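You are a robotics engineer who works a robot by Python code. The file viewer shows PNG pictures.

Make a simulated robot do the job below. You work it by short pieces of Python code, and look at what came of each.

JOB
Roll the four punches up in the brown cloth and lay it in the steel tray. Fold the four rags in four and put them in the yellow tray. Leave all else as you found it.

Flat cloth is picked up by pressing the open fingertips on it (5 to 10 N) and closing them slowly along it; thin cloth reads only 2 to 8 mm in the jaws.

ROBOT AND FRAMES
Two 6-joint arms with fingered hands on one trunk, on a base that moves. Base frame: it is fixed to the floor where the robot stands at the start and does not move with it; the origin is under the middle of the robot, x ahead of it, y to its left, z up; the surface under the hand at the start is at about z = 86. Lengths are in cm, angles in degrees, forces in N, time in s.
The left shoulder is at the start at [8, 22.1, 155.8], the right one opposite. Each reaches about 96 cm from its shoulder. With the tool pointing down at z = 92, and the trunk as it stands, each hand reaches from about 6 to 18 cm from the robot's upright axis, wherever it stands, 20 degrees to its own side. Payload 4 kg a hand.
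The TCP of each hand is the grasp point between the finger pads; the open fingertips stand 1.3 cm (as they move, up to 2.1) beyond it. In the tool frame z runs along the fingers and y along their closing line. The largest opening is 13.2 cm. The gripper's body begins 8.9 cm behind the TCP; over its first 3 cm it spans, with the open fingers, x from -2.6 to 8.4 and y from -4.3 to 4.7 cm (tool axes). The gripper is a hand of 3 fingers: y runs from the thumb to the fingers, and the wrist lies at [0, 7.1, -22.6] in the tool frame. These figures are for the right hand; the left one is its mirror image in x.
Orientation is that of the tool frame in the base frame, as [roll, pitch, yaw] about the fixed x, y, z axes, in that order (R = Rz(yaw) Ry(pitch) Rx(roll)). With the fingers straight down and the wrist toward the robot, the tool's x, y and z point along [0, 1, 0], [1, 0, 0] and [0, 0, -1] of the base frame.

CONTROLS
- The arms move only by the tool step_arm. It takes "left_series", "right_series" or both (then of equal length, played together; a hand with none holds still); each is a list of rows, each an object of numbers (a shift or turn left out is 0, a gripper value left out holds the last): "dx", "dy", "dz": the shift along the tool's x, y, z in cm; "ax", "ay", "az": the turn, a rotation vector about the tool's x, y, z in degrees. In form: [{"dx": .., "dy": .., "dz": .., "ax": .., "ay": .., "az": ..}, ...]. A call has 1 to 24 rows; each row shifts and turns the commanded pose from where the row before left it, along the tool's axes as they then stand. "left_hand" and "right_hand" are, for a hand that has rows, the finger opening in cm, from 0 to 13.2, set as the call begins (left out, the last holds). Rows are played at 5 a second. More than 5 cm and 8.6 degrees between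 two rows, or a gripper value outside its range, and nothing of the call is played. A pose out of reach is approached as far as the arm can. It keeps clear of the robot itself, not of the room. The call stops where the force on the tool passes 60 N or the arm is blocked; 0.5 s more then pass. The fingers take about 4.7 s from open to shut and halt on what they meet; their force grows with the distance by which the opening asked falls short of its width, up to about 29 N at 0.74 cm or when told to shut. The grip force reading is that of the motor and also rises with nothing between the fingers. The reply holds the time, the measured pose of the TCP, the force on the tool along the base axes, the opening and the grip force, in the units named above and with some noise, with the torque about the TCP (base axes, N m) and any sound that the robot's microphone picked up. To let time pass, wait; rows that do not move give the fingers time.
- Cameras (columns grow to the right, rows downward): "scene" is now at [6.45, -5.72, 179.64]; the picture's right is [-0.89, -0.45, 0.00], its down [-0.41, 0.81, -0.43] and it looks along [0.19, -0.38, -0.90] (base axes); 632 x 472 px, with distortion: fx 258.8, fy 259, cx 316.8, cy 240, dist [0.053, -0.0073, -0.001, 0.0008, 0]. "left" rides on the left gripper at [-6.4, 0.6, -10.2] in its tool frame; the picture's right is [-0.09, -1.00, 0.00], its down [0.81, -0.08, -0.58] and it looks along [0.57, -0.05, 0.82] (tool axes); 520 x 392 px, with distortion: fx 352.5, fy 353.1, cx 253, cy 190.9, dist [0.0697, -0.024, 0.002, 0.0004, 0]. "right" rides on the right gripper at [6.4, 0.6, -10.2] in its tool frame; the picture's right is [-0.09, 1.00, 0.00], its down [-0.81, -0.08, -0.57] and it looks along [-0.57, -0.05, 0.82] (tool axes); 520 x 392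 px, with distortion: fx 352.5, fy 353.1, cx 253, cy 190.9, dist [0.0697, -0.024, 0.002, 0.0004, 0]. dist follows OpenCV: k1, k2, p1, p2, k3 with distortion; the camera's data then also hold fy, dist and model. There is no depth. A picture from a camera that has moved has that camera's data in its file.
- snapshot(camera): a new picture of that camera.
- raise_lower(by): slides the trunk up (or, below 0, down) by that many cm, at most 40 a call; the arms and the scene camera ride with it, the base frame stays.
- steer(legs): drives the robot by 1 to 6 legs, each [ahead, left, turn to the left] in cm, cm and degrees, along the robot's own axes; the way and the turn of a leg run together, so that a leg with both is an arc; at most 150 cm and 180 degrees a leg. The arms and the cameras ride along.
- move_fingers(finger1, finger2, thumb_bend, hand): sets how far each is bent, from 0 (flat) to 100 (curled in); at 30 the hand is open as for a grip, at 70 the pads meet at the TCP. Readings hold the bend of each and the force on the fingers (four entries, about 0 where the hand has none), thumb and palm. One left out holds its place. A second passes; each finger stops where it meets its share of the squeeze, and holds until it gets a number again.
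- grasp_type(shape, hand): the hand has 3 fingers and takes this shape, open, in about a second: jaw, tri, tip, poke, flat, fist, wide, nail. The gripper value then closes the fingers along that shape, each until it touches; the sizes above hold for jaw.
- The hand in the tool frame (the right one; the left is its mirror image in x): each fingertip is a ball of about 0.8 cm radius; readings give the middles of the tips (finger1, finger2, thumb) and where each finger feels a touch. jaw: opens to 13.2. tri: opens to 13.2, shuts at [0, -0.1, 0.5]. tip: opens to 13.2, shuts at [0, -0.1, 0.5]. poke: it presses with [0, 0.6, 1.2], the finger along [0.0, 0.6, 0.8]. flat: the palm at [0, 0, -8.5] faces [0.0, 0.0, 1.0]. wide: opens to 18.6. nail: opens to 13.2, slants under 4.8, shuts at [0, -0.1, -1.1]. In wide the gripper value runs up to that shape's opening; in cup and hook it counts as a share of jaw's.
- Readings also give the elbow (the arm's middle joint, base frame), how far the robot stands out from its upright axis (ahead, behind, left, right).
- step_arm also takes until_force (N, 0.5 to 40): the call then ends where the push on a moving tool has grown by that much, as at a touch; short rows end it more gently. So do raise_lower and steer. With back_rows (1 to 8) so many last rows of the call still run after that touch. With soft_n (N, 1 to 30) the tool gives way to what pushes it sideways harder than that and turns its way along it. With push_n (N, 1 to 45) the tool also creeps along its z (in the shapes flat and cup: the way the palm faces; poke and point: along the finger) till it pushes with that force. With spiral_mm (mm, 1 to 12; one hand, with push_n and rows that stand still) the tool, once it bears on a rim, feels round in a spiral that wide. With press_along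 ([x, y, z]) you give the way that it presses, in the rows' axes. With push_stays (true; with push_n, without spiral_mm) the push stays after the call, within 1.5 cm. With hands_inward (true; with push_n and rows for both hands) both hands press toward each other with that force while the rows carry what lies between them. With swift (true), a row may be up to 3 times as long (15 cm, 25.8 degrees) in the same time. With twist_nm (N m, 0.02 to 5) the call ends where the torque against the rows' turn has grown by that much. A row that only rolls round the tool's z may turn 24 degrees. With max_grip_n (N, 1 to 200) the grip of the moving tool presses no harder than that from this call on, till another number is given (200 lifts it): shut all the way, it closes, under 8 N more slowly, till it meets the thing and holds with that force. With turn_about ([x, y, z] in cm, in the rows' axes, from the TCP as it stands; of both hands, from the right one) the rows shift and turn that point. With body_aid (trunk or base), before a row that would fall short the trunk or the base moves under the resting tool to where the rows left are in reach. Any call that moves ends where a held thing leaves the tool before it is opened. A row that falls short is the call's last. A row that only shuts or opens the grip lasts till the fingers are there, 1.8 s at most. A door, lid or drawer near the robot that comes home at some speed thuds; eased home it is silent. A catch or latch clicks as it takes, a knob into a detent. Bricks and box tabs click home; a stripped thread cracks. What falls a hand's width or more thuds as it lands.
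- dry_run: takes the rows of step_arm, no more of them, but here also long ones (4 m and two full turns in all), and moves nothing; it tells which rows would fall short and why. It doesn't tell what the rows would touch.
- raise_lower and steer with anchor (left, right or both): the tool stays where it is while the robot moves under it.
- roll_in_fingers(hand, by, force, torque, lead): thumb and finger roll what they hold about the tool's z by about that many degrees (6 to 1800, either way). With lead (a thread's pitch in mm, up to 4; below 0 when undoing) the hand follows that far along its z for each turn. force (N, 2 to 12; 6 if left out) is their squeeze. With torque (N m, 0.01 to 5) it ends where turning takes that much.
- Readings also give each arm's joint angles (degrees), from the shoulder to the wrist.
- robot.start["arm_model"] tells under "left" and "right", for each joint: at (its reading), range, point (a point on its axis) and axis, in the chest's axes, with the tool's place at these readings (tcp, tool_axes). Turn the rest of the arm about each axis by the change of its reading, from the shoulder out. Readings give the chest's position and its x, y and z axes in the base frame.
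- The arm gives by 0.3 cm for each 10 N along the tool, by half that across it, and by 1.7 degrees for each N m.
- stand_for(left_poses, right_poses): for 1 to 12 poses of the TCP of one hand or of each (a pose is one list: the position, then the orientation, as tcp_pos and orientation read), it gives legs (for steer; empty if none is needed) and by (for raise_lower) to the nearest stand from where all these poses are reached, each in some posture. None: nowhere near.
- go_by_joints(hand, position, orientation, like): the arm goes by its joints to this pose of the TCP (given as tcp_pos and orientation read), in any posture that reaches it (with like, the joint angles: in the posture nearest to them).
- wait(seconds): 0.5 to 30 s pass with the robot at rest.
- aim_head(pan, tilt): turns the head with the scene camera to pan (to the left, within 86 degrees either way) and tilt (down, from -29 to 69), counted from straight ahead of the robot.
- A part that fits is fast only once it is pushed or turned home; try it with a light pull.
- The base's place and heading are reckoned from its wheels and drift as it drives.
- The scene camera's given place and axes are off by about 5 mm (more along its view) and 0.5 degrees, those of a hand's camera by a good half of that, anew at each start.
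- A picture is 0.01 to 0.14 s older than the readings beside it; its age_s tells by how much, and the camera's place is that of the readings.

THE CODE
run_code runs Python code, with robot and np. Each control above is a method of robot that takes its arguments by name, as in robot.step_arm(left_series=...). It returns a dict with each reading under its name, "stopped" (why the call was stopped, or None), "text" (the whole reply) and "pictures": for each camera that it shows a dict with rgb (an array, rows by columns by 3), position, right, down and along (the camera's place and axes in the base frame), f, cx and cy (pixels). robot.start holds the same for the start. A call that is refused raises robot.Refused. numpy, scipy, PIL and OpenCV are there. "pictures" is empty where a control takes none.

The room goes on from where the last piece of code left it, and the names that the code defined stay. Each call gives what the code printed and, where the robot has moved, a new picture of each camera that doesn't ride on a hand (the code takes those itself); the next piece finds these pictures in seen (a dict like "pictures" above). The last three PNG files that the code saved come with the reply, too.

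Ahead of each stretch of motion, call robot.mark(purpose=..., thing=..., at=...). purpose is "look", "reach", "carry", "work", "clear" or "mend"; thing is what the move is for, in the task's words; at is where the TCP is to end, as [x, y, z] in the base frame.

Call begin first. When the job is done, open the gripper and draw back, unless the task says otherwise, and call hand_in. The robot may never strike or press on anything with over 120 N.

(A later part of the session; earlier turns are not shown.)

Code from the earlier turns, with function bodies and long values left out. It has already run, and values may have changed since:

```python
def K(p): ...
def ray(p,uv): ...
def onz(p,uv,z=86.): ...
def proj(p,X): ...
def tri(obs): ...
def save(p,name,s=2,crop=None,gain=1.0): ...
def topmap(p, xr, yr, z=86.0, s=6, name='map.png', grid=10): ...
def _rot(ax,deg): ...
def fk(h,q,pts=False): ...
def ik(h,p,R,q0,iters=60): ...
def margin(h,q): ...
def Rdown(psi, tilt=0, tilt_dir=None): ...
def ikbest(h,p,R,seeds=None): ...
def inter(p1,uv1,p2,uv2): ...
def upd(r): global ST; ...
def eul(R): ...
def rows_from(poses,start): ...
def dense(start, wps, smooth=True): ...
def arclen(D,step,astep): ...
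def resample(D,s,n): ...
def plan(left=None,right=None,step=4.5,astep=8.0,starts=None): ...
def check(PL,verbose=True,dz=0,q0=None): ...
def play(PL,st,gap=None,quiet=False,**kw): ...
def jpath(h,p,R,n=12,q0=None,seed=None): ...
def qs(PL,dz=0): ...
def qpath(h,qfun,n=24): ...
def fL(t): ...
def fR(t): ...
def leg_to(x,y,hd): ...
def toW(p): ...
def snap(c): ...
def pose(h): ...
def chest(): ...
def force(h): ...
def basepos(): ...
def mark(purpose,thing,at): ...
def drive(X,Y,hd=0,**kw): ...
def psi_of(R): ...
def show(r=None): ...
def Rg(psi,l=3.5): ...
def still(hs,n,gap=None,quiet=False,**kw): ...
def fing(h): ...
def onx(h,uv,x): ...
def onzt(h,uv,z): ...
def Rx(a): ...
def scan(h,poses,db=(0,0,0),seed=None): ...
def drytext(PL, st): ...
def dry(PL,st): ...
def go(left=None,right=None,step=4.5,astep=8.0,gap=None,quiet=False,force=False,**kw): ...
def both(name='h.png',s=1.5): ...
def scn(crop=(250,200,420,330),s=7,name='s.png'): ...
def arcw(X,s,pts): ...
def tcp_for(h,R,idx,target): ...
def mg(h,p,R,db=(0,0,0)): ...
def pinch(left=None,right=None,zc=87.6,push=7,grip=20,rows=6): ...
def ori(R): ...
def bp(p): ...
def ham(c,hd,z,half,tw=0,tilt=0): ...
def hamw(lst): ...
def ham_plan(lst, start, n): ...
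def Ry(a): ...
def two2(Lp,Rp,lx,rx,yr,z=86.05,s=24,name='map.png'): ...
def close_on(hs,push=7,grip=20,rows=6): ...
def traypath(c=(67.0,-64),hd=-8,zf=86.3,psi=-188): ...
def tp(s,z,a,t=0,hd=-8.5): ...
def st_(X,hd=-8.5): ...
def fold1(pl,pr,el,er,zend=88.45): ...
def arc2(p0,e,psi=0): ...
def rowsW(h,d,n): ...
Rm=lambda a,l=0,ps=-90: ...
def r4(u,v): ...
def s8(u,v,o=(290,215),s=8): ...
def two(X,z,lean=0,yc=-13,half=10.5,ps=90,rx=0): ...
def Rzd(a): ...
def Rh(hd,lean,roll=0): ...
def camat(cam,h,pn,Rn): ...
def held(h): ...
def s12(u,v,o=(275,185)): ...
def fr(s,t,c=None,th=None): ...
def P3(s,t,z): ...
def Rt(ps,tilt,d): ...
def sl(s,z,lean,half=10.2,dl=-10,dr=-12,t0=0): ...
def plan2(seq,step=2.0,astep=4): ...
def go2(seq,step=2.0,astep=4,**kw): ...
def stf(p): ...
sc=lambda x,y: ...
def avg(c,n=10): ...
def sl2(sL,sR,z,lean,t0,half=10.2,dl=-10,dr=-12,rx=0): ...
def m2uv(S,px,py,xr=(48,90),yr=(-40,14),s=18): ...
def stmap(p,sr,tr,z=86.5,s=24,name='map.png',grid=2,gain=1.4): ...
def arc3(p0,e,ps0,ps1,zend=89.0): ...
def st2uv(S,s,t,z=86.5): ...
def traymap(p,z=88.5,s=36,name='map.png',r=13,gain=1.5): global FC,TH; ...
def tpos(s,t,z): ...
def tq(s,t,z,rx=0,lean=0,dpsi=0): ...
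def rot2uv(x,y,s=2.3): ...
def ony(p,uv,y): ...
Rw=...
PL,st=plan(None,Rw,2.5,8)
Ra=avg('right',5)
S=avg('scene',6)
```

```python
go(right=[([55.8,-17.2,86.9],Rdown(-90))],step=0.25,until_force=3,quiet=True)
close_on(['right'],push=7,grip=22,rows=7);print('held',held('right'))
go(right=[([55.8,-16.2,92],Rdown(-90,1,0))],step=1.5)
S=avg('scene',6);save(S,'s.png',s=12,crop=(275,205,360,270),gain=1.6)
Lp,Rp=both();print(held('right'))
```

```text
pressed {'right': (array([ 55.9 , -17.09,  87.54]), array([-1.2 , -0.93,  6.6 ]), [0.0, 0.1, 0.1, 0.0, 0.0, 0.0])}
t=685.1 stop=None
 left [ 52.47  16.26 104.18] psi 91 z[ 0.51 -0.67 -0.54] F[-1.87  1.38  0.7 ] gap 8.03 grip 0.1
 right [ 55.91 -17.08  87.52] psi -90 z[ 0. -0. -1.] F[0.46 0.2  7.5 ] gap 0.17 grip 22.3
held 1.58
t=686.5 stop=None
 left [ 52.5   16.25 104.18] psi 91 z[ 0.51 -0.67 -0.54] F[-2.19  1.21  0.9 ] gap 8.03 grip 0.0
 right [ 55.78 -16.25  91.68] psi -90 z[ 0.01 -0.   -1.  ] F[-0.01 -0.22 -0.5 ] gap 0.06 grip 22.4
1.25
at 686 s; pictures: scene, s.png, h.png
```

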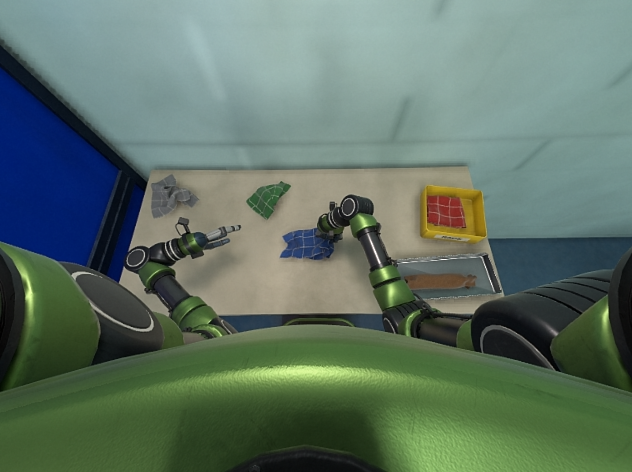

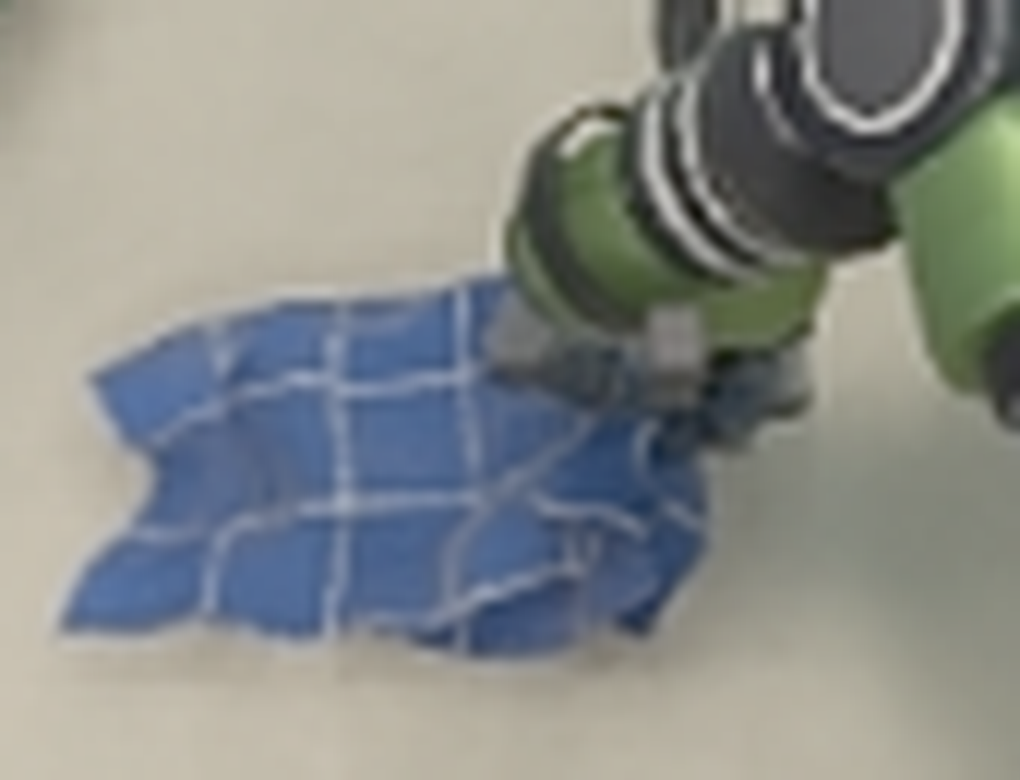

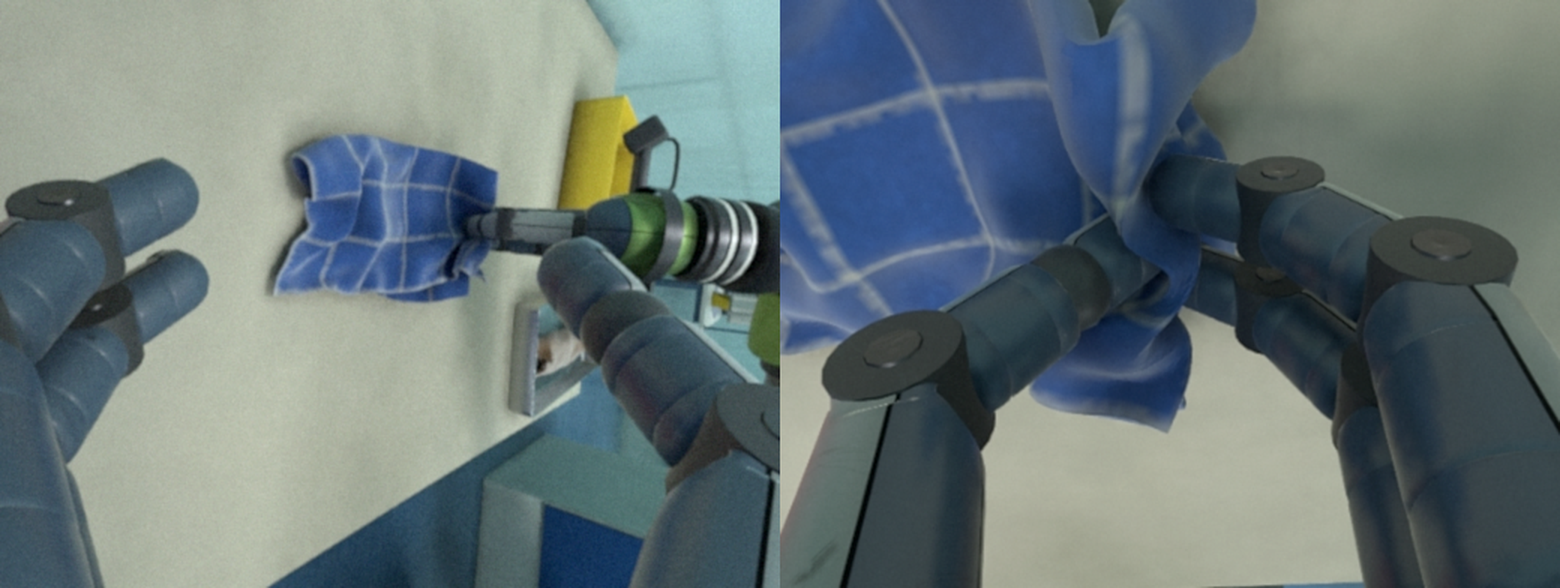

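```python
Rw=[([55.8,-13.5,99],Rdown(-90,2,0)),([55.8,-12,106],Rdown(-90,3,0)),([55.8,-13,112],Rdown(-90,4,0))]
mark('carry','blue rag to the yellow tray',tp(-3,90,0)[0])
go(right=Rw,step=2.5);robot.wait(seconds=0.6)
S=avg('scene',6);save(S,'s.png',s=10,crop=(280,170,370,260),gain=1.6)
La=avg('left',6);save(np.rot90(La['rgb'],1),'h.png',s=2.3,gain=1.5)
Rp=snap('right');save(Rp,'h2.png',s=1.6,gain=1.3);print(held('right'))
```

```text
t=688.8 stop=None
 left [ 52.51  16.26 104.17] psi 91 z[ 0.51 -0.67 -0.54] F[-2.18  1.44  1.2 ] gap 8.03 grip 0.1
 right [ 55.64 -13.01 111.94] psi -90 z[ 0.07  0.   -1.  ] F[-0.08  0.27 -0.6 ] gap 0.06 grip 21.8
1.25
at 691 s; pictures: scene, s.png, h.png, h2.png
```

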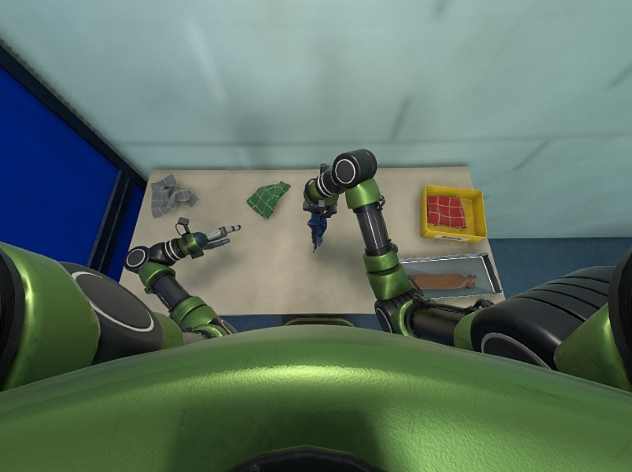

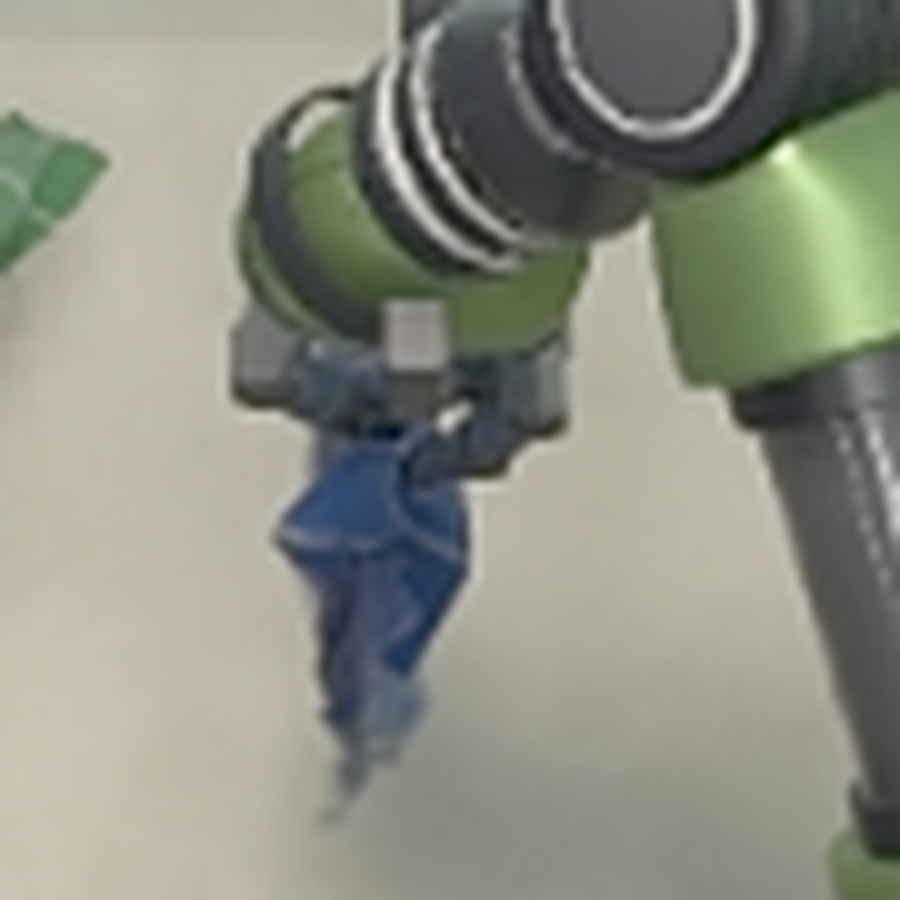

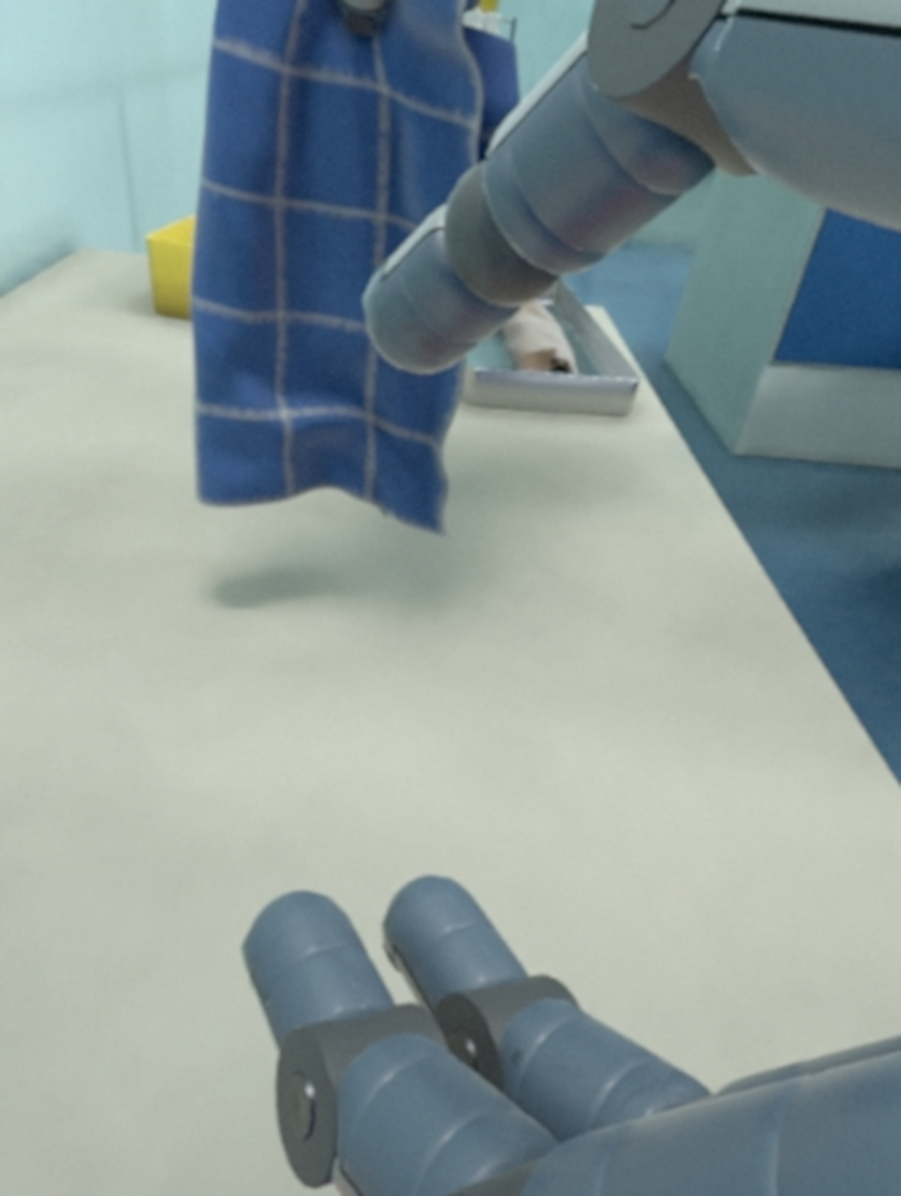

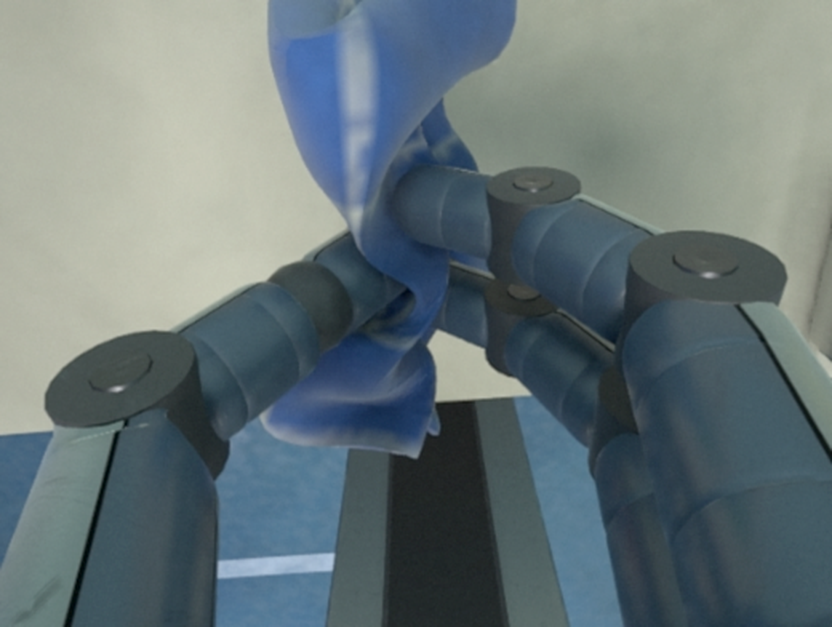

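```python
X,e=tri([(La,rot2uv(443,533)),(S,(280+330/10,170+822/10))]);print(X,e)
for a in [(443,533),(330,487),(200,500),(215,40),(478,125)]: print(a,ony(La,rot2uv(*a),-12).round(1))
Rw=[([57,-24,114],Rdown(-115,5,0)),([58,-42,117],Rdown(-155,8,0)),tp(-7,118,8,0),]
PL,st=plan(None,Rw,3,6);print(drytext(PL,st));check(PL)
go(right=Rw[:2],step=3,astep=6);robot.wait(seconds=0.6)
S=snap('scene');save(S,'s.png',s=9,crop=(370,150,470,260),gain=1.7);print(held('right'))
```

```text
[ 50.03 -10.44  90.25] [0.15245653998399664, 0.15245653998401196]
(443, 533) [ 49.8 -12.   89.3]
(330, 487) [ 55.9 -12.   91.4]
(200, 500) [ 62.6 -12.   89.9]
(215, 40) [ 60.7 -12.  109.4]
(478, 125) [ 50.5 -12.  107.9]
every row is in reach
right rows 18 min margin 16 err 0.00 maxjump 4 end q [ 40.  14.   0. 116.  23. -86. 156.]
t=693.3 stop=None
 left [ 52.5   16.2  104.19] psi 91 z[ 0.51 -0.67 -0.54] F[-2.05  1.25  1.  ] gap 8.03 grip 0.1
 right [ 58.08 -42.   117.04] psi -155 z[ 0.14  0.   -0.99] F[ 0.54 -1.1  -0.5 ] gap 0.03 grip 21.7
1.23
at 694 s; pictures: scene, s.png
```

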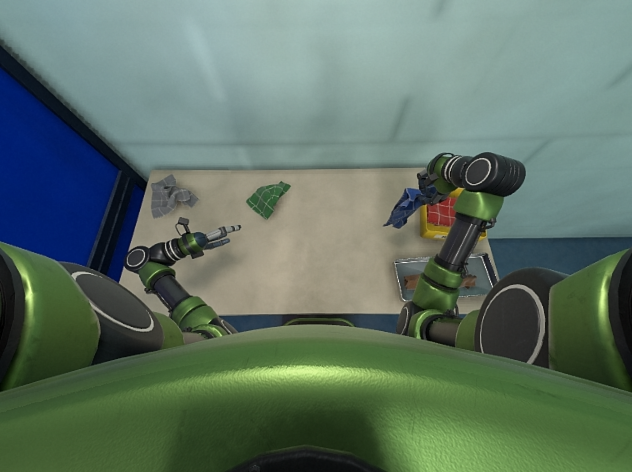

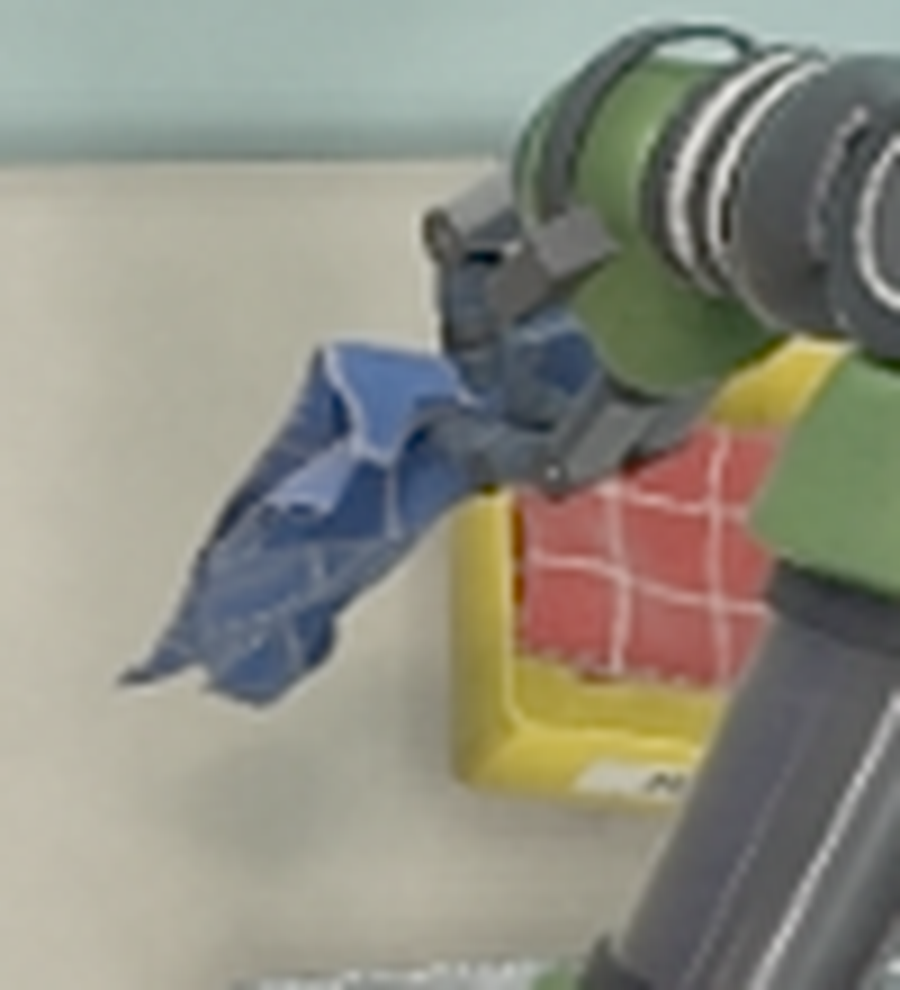

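```python
Rw=[tp(-5.5,118,8,4),tp(-5.5,116.5,6,0),tp(-6.5,113,3,0),tp(-8.3,110.3,0,0)]
PL,st=plan(None,Rw,2.5,6);print(drytext(PL,st));check(PL)
go(right=Rw,step=2.3,astep=6);robot.wait(seconds=0.8)
S=avg('scene',5);save(S,'s.png',s=9,crop=(410,150,520,260),gain=1.7)
La=avg('left',4);save(np.rot90(La['rgb'],1),'h.png',s=6,crop=(60,40,240,190),gain=1.3)
Rp=snap('right');save(Rp,'h2.png',s=2,gain=1.5);print(held('right'))
```

```text
every row is in reach
right rows 12 min margin 12 err 0.00 maxjump 3 end q [ 39.  11.   0. 107.  19. -83. 153.]
t=698.9 stop=None
 left [ 52.5   16.16 104.2 ] psi 91 z[ 0.51 -0.67 -0.54] F[-2.36  1.31  0.2 ] gap 8.03 grip 0.0
 right [ 57.98 -61.99 110.32] psi 172 z[ 0. -0. -1.] F[ 0.71 -1.19 -0.4 ] gap 0.06 grip 21.8
1.23
at 700 s; pictures: scene, s.png, h.png, h2.png
```

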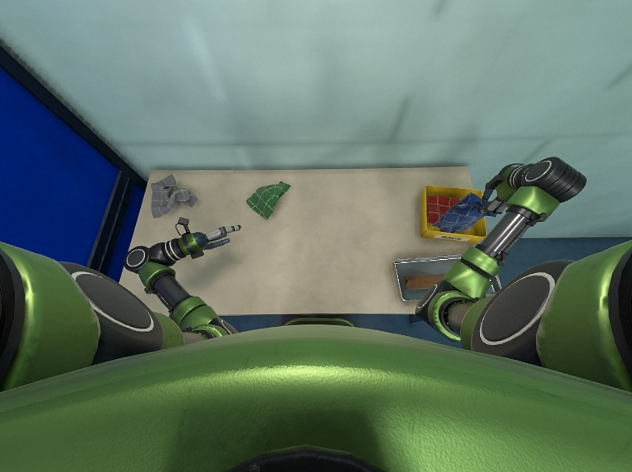

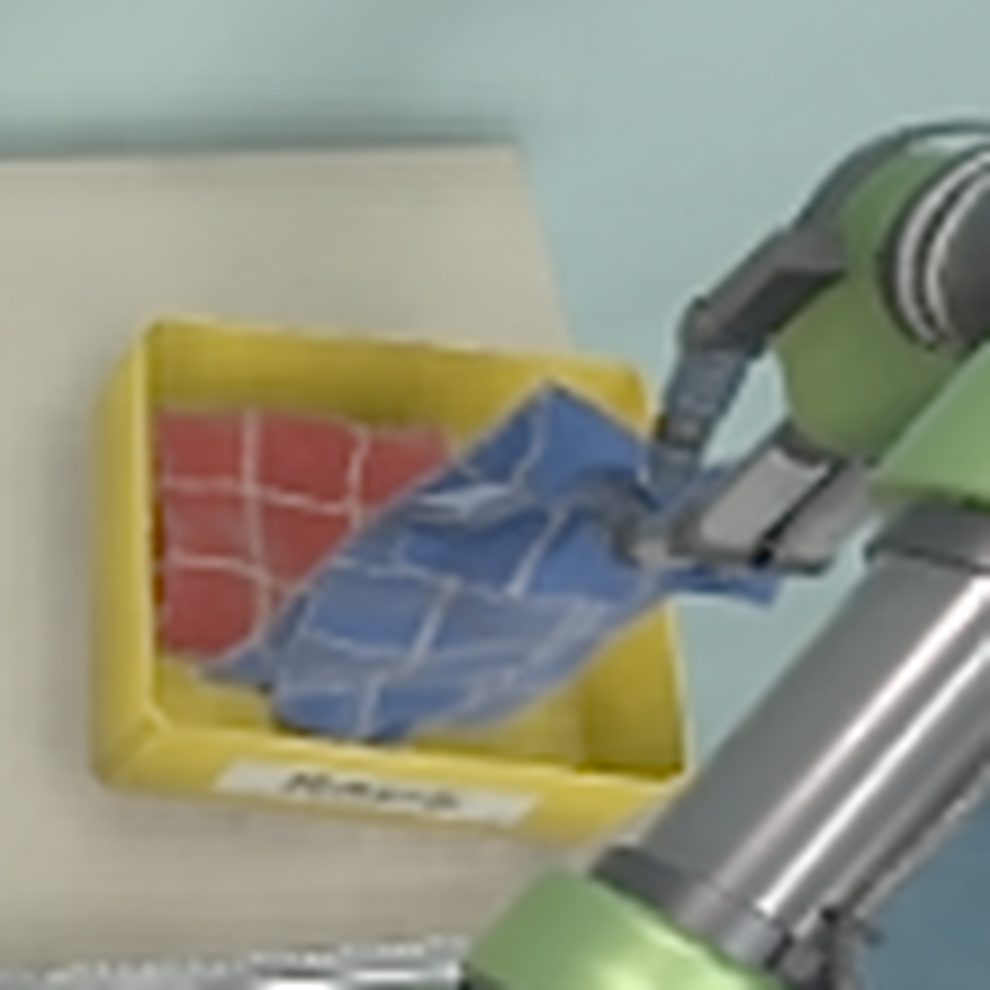

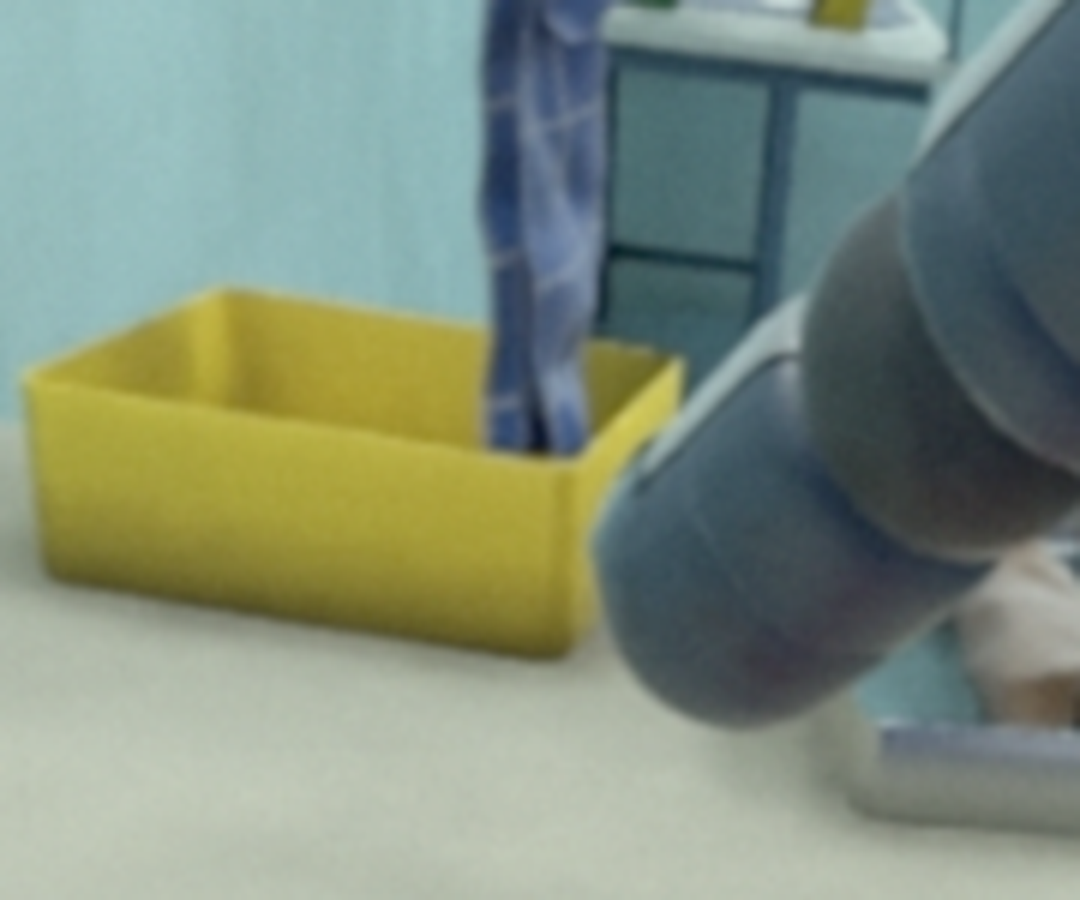

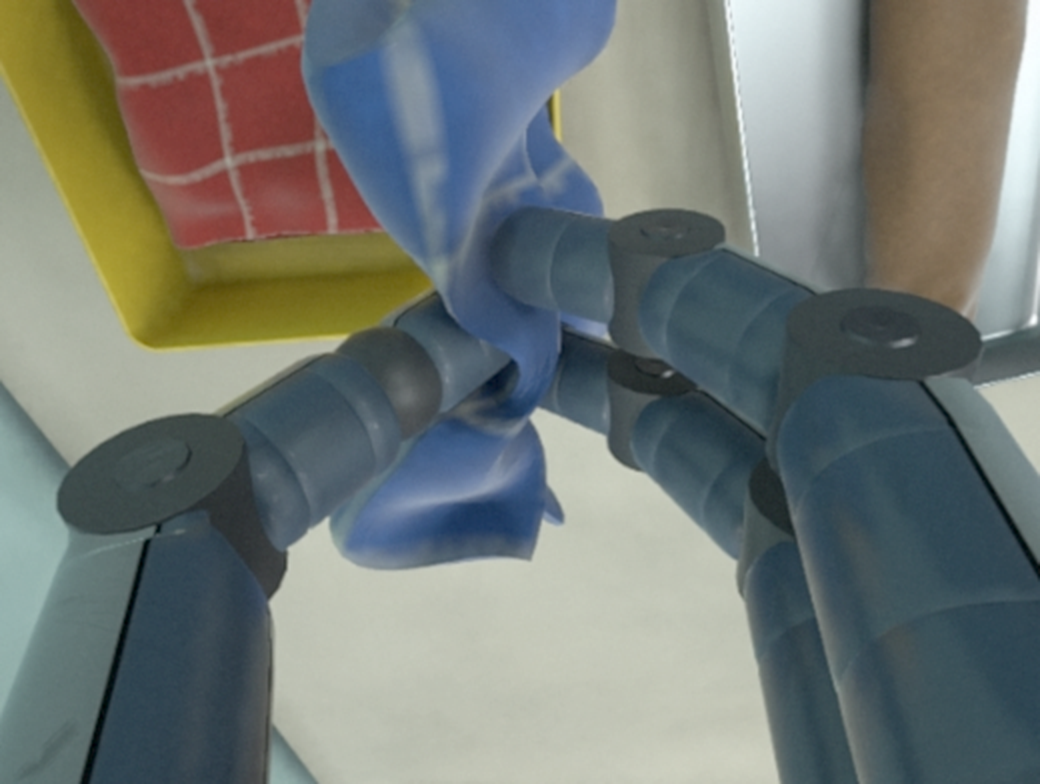

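```python
Rw=[tp(-8.6,107.9,0,0),tp(-5.5,106.9,2,0),tp(-1.5,105.5,4,0),tp(2.6,103,5,0),tp(5.6,99.8,4,0)]
PL,st=plan(None,Rw,1.5,6);print(drytext(PL,st));check(PL)
mark('work','blue rag: second fold, in the tray',Rw[-1][0])
go(right=Rw,step=1.5,astep=6)
S=avg('scene',6);save(S,'s.png',s=9,crop=(410,150,520,260),gain=1.7)
La=avg('left',4);save(np.rot90(La['rgb'],1),'h.png',s=6,crop=(60,40,240,190),gain=1.3)
Rp=avg('right',3);save(Rp,'h2.png',s=2,gain=1.5);print(held('right'))
```

```text
every row is in reach
right rows 13 min margin 20 err 0.00 maxjump 5 end q [ 32.  25.   0.  68.  21. -53. 150.]
t=703.6 stop=None
 left [ 52.52  16.14 104.2 ] psi 91 z[ 0.51 -0.67 -0.54] F[-2.13  1.52  0.6 ] gap 8.03 grip 0.1
 right [ 71.58 -64.01  99.81] psi 171 z[ 0.07 -0.01 -1.  ] F[ 0.49 -1.18 -0.5 ] gap 0.06 grip 21.3
1.23
at 704 s; pictures: scene, s.png, h.png, h2.png
```

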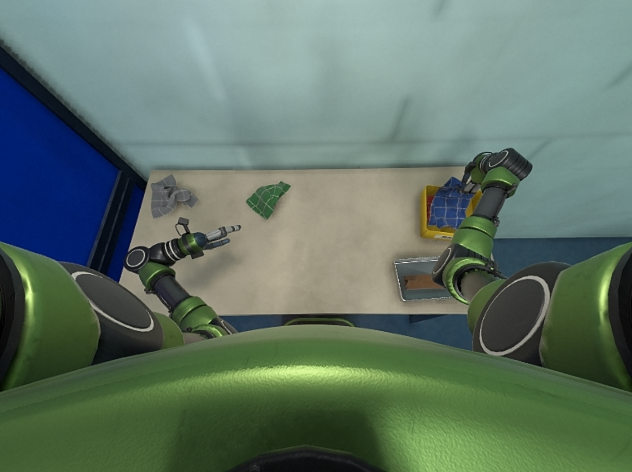

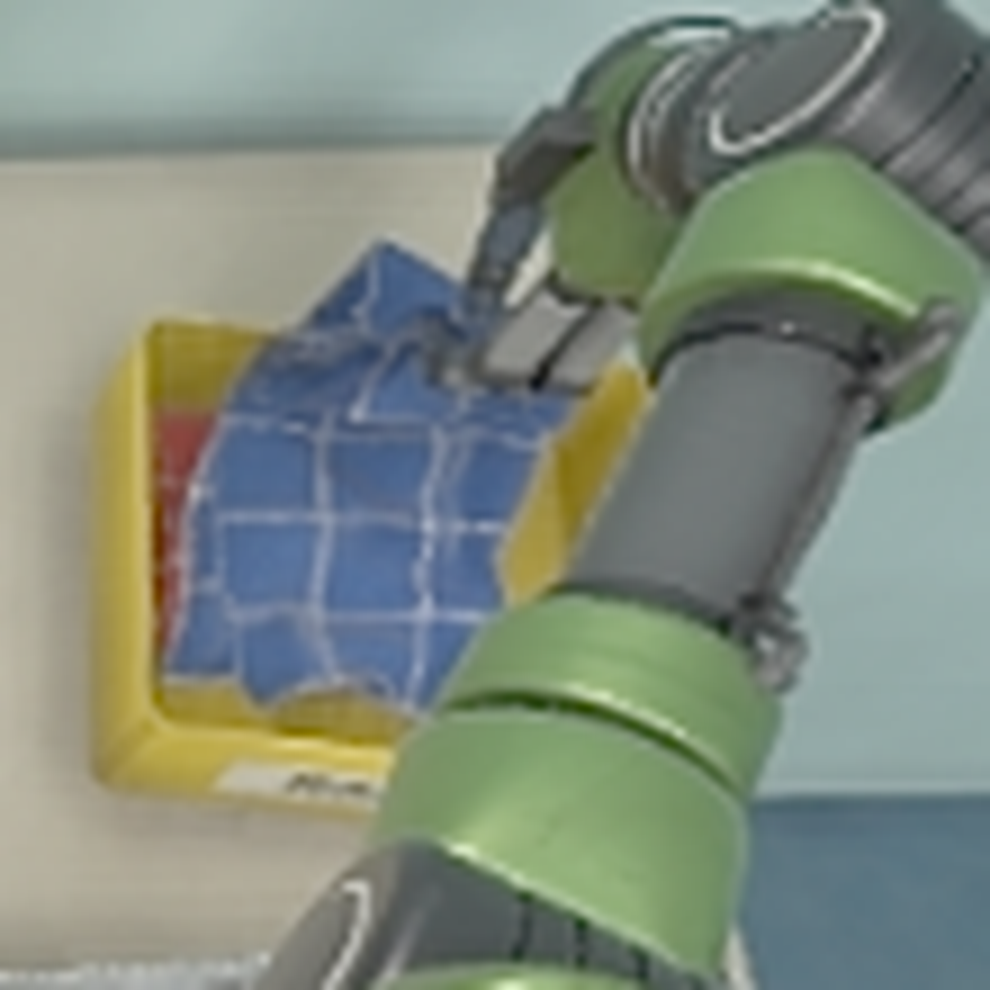

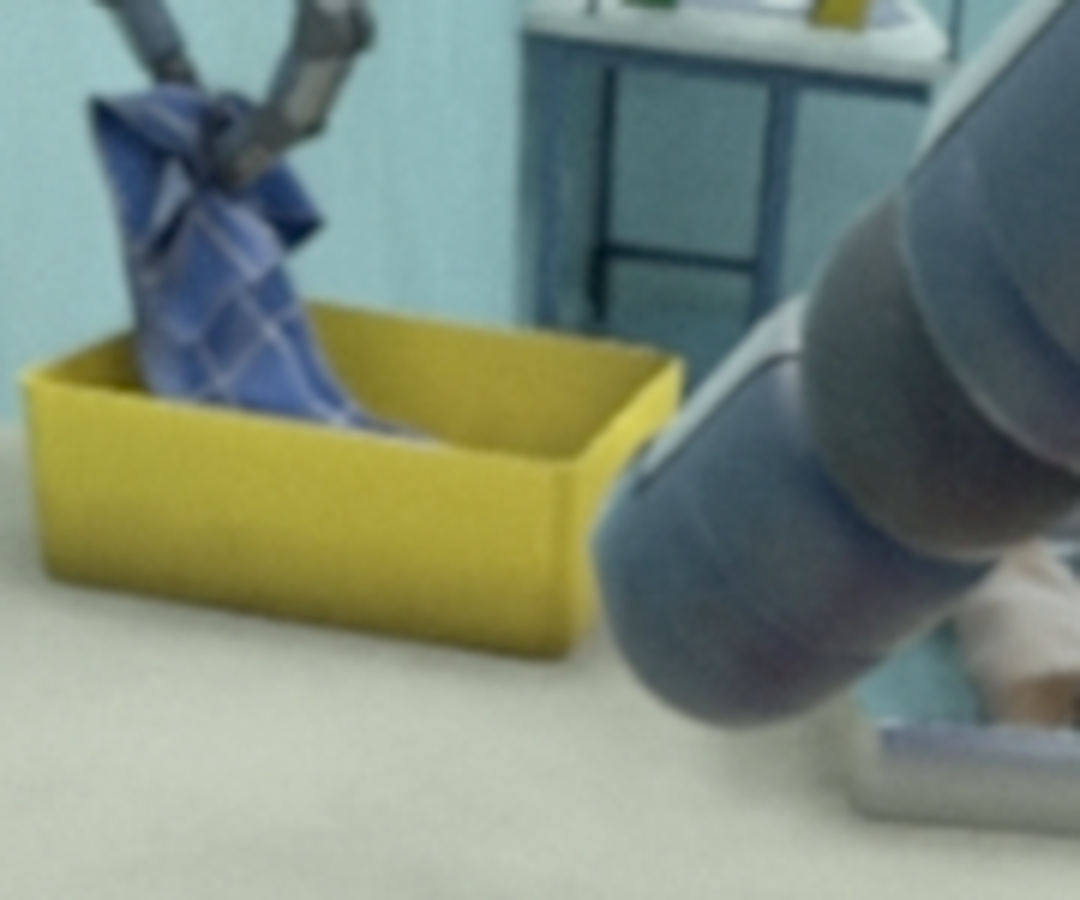

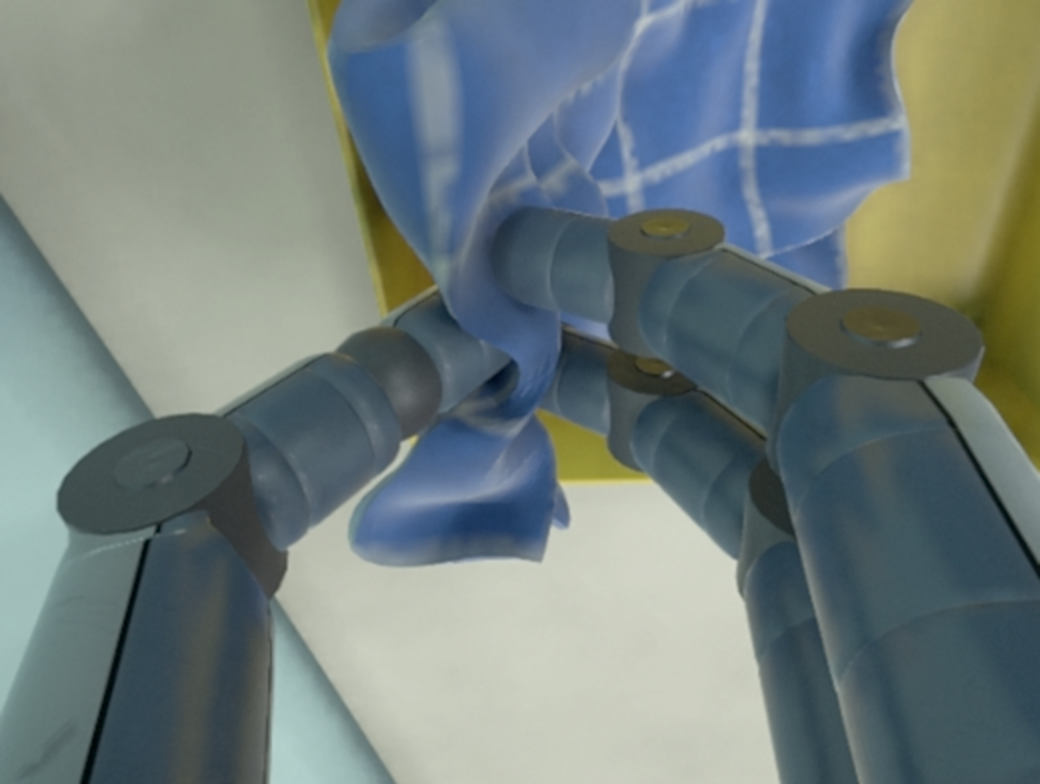

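```python
traymap(Rp,z=87.6,name='map.png');traymap(S,z=87.6,name='map2.png',gain=1.7)
for nm,a,b in [('Tcorner',(908/2,178/2),(265,705)),('T5x',(748/2,137/2),(320,615)),('T4x',(632/2,185/2),(322,520)),('Tleft5',(765/2,255/2),(235,615))]:
    X,e=tri([(Rp,a),(S,(410+b[0]/9,150+b[1]/9))]);print(nm,np.round(st_(X),1),X[2].round(1),np.round(e,2))
```

```text
Tcorner [-5.8  2.7 87.1] 87.1 [0.34 0.34]
T5x [-1.   0.7 87.3] 87.3 [0. 0.]
T4x [ 2.6  1.3 89.1] 89.1 [0.03 0.03]
Tleft5 [-1.8  4.4 87.8] 87.8 [0.03 0.03]
at 704 s; pictures: map.png, map2.png
```

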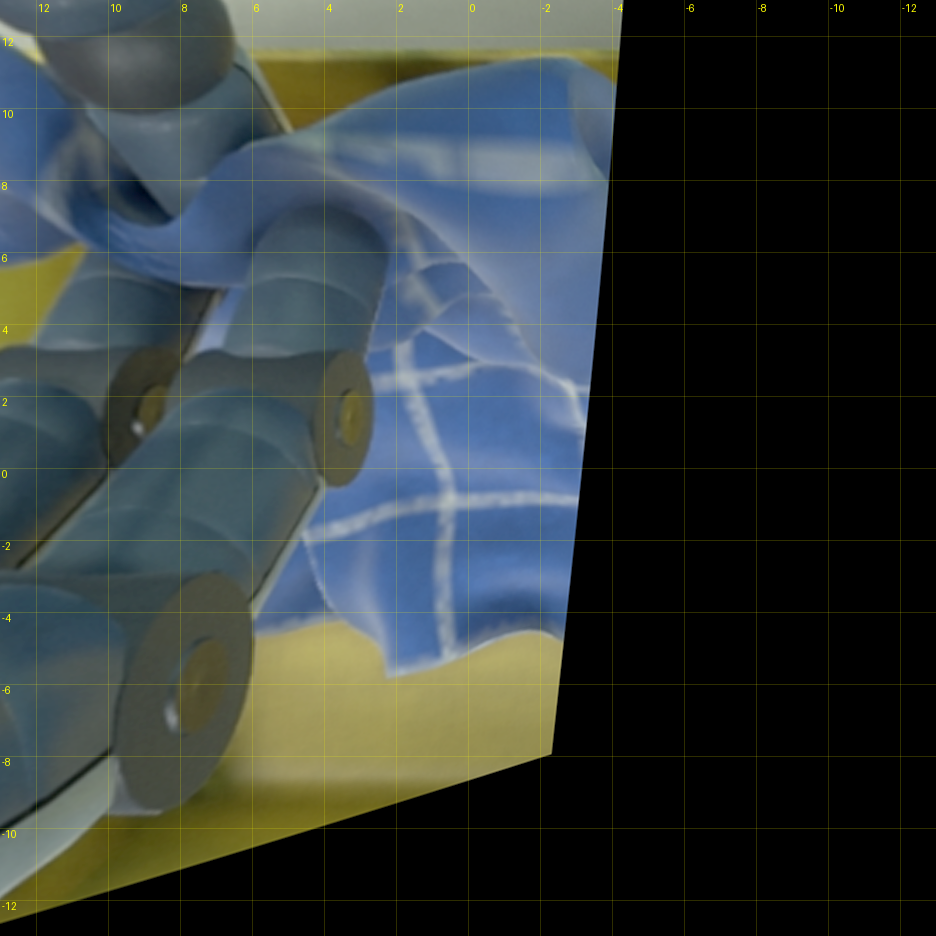

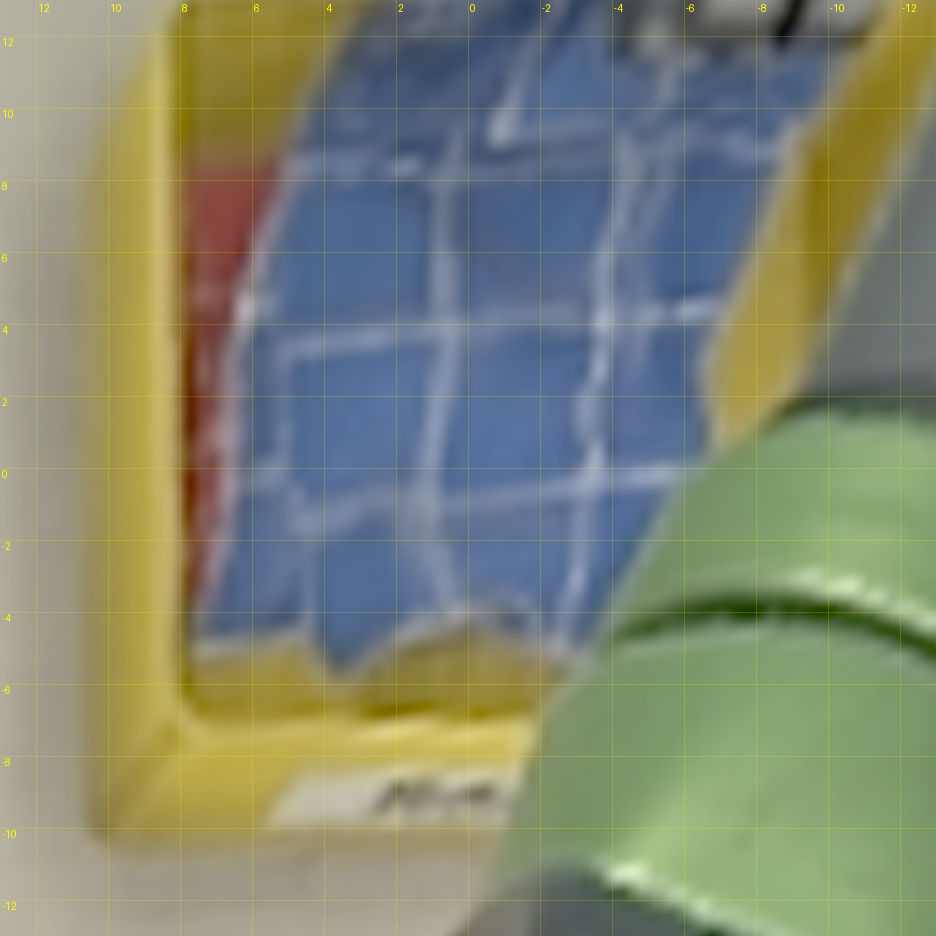

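```python
t_=-0.9
Rw=[tp(4,98.4,0,-0.3),tp(0.6,96.2,-8,-0.6),tp(-2.2,93.6,-16,t_),tp(-2.5,92.0,-18,t_)]
PL,st=plan(None,Rw+[tp(-1.2,90.2,-10,t_),tp(-3,90.3,-12,t_),tp(-4.3,90.6,-24,t_)],1.5,6);print(drytext(PL,st));check(PL)
go(right=Rw,step=1.5,astep=5)
S=avg('scene',6);save(S,'s.png',s=9,crop=(410,150,520,260),gain=1.7)
Rp=avg('right',3);save(Rp,'h2.png',s=2,gain=1.5);print(held('right'))
```

```text
every row is in reach
right rows 13 min margin 19 err 0.00 maxjump 7 end q [ 33.  32.   0.  43.   7. -61. 153.]
t=705.9 stop=None
 left [ 52.52  16.14 104.2 ] psi 91 z[ 0.51 -0.67 -0.54] F[-2.    1.34  0.7 ] gap 8.03 grip 0.0
 right [ 63.54 -63.81  92.01] psi 172 z[-0.31  0.04 -0.95] F[ 0.43 -1.5   0.1 ] gap 0.06 grip 21.2
1.23
at 706 s; pictures: scene, s.png, h2.png
```

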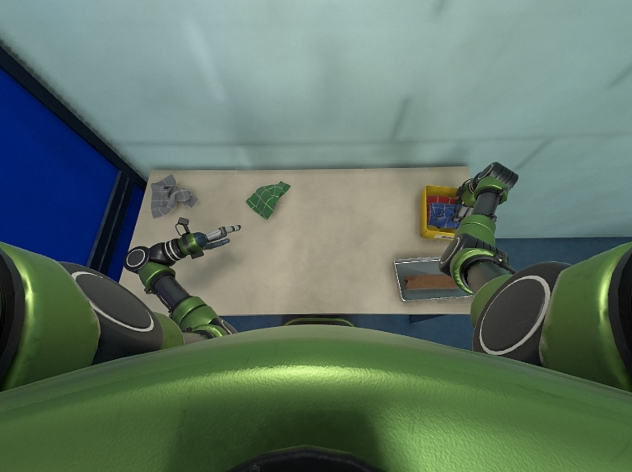

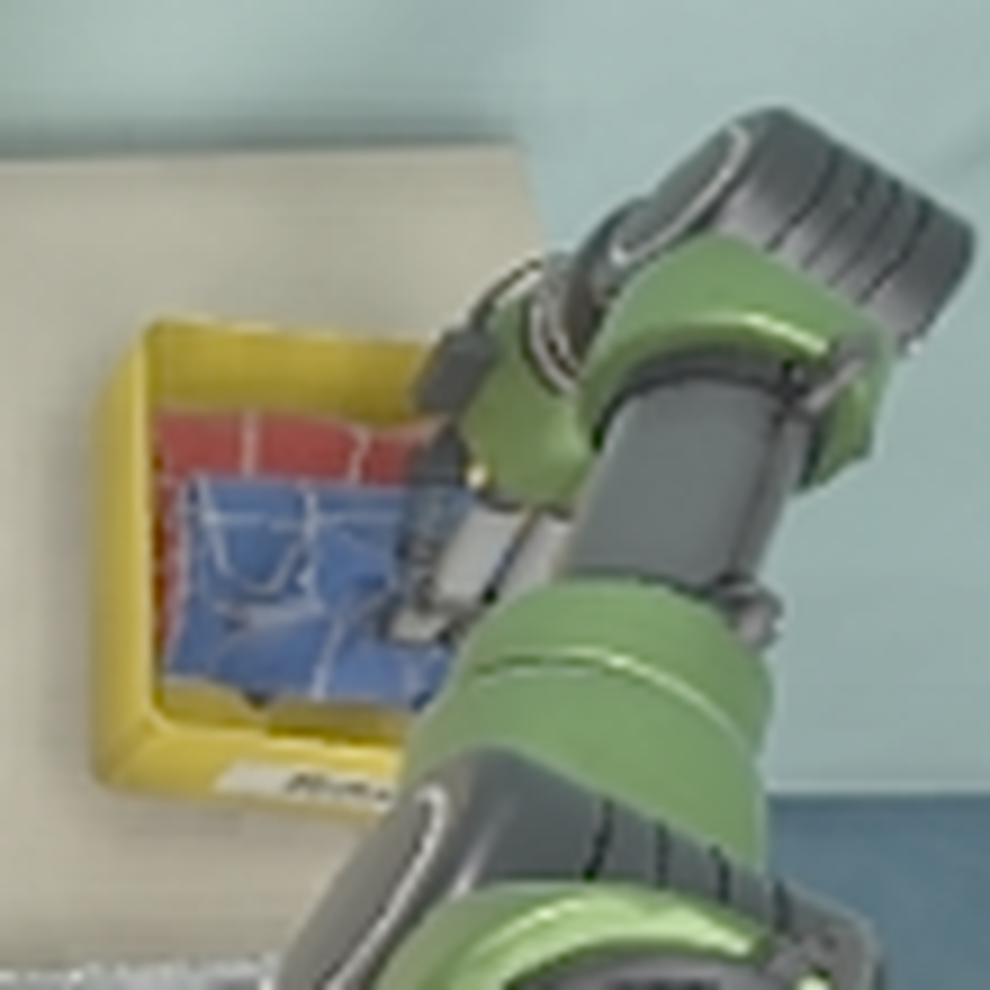

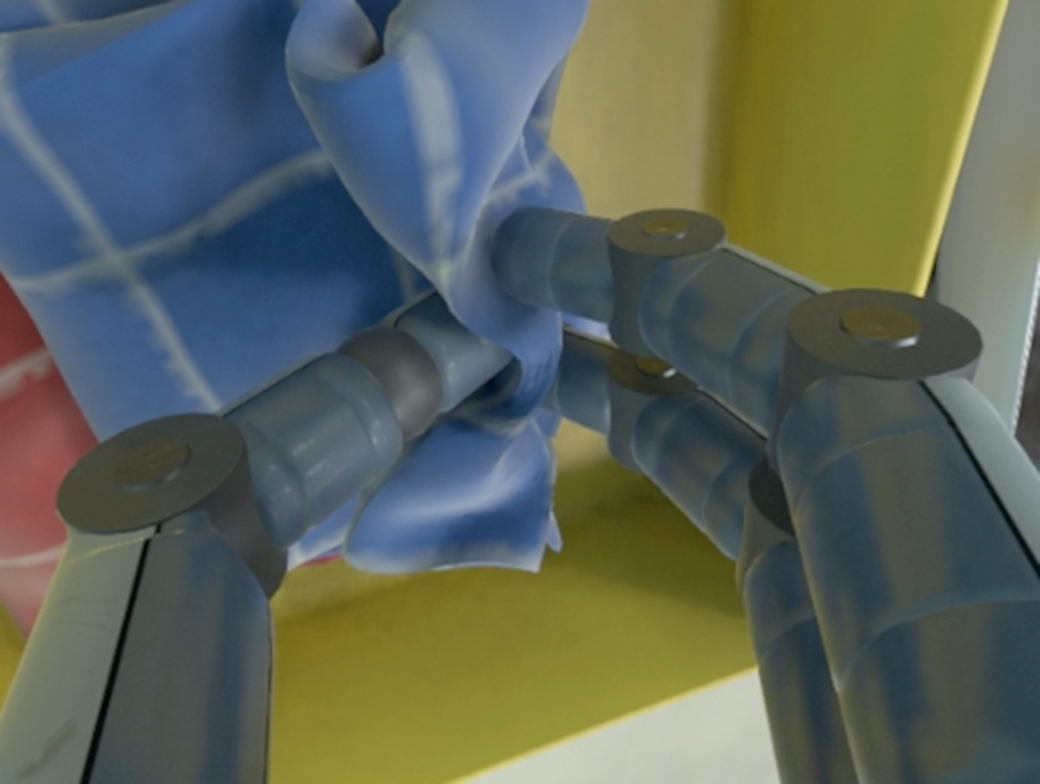

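```python
go(right=[tp(-1.3,90.3,-8,t_)],step=1.0,astep=4,quiet=True)
mark('clear','blue rag',tp(-3,99,-5)[0])
still(['right'],6,gap={'right':3.0})
Rp=avg('right',3);save(Rp,'h0.png',s=1.6,gain=1.5)
S=avg('scene',6);save(S,'s.png',s=9,crop=(410,150,520,260),gain=1.7)
```

```text
t=709.0 stop=None
 left [ 52.5   16.15 104.2 ] psi 91 z[ 0.51 -0.67 -0.54] F[-1.79  1.11  0.8 ] gap 8.03 grip 0.1
 right [ 64.69 -63.85  90.26] psi 171 z[-0.14  0.02 -0.99] F[ 0.4  -1.14  0.3 ] gap 3.10 grip 0.0
at 709 s; pictures: scene, h0.png, s.png
```

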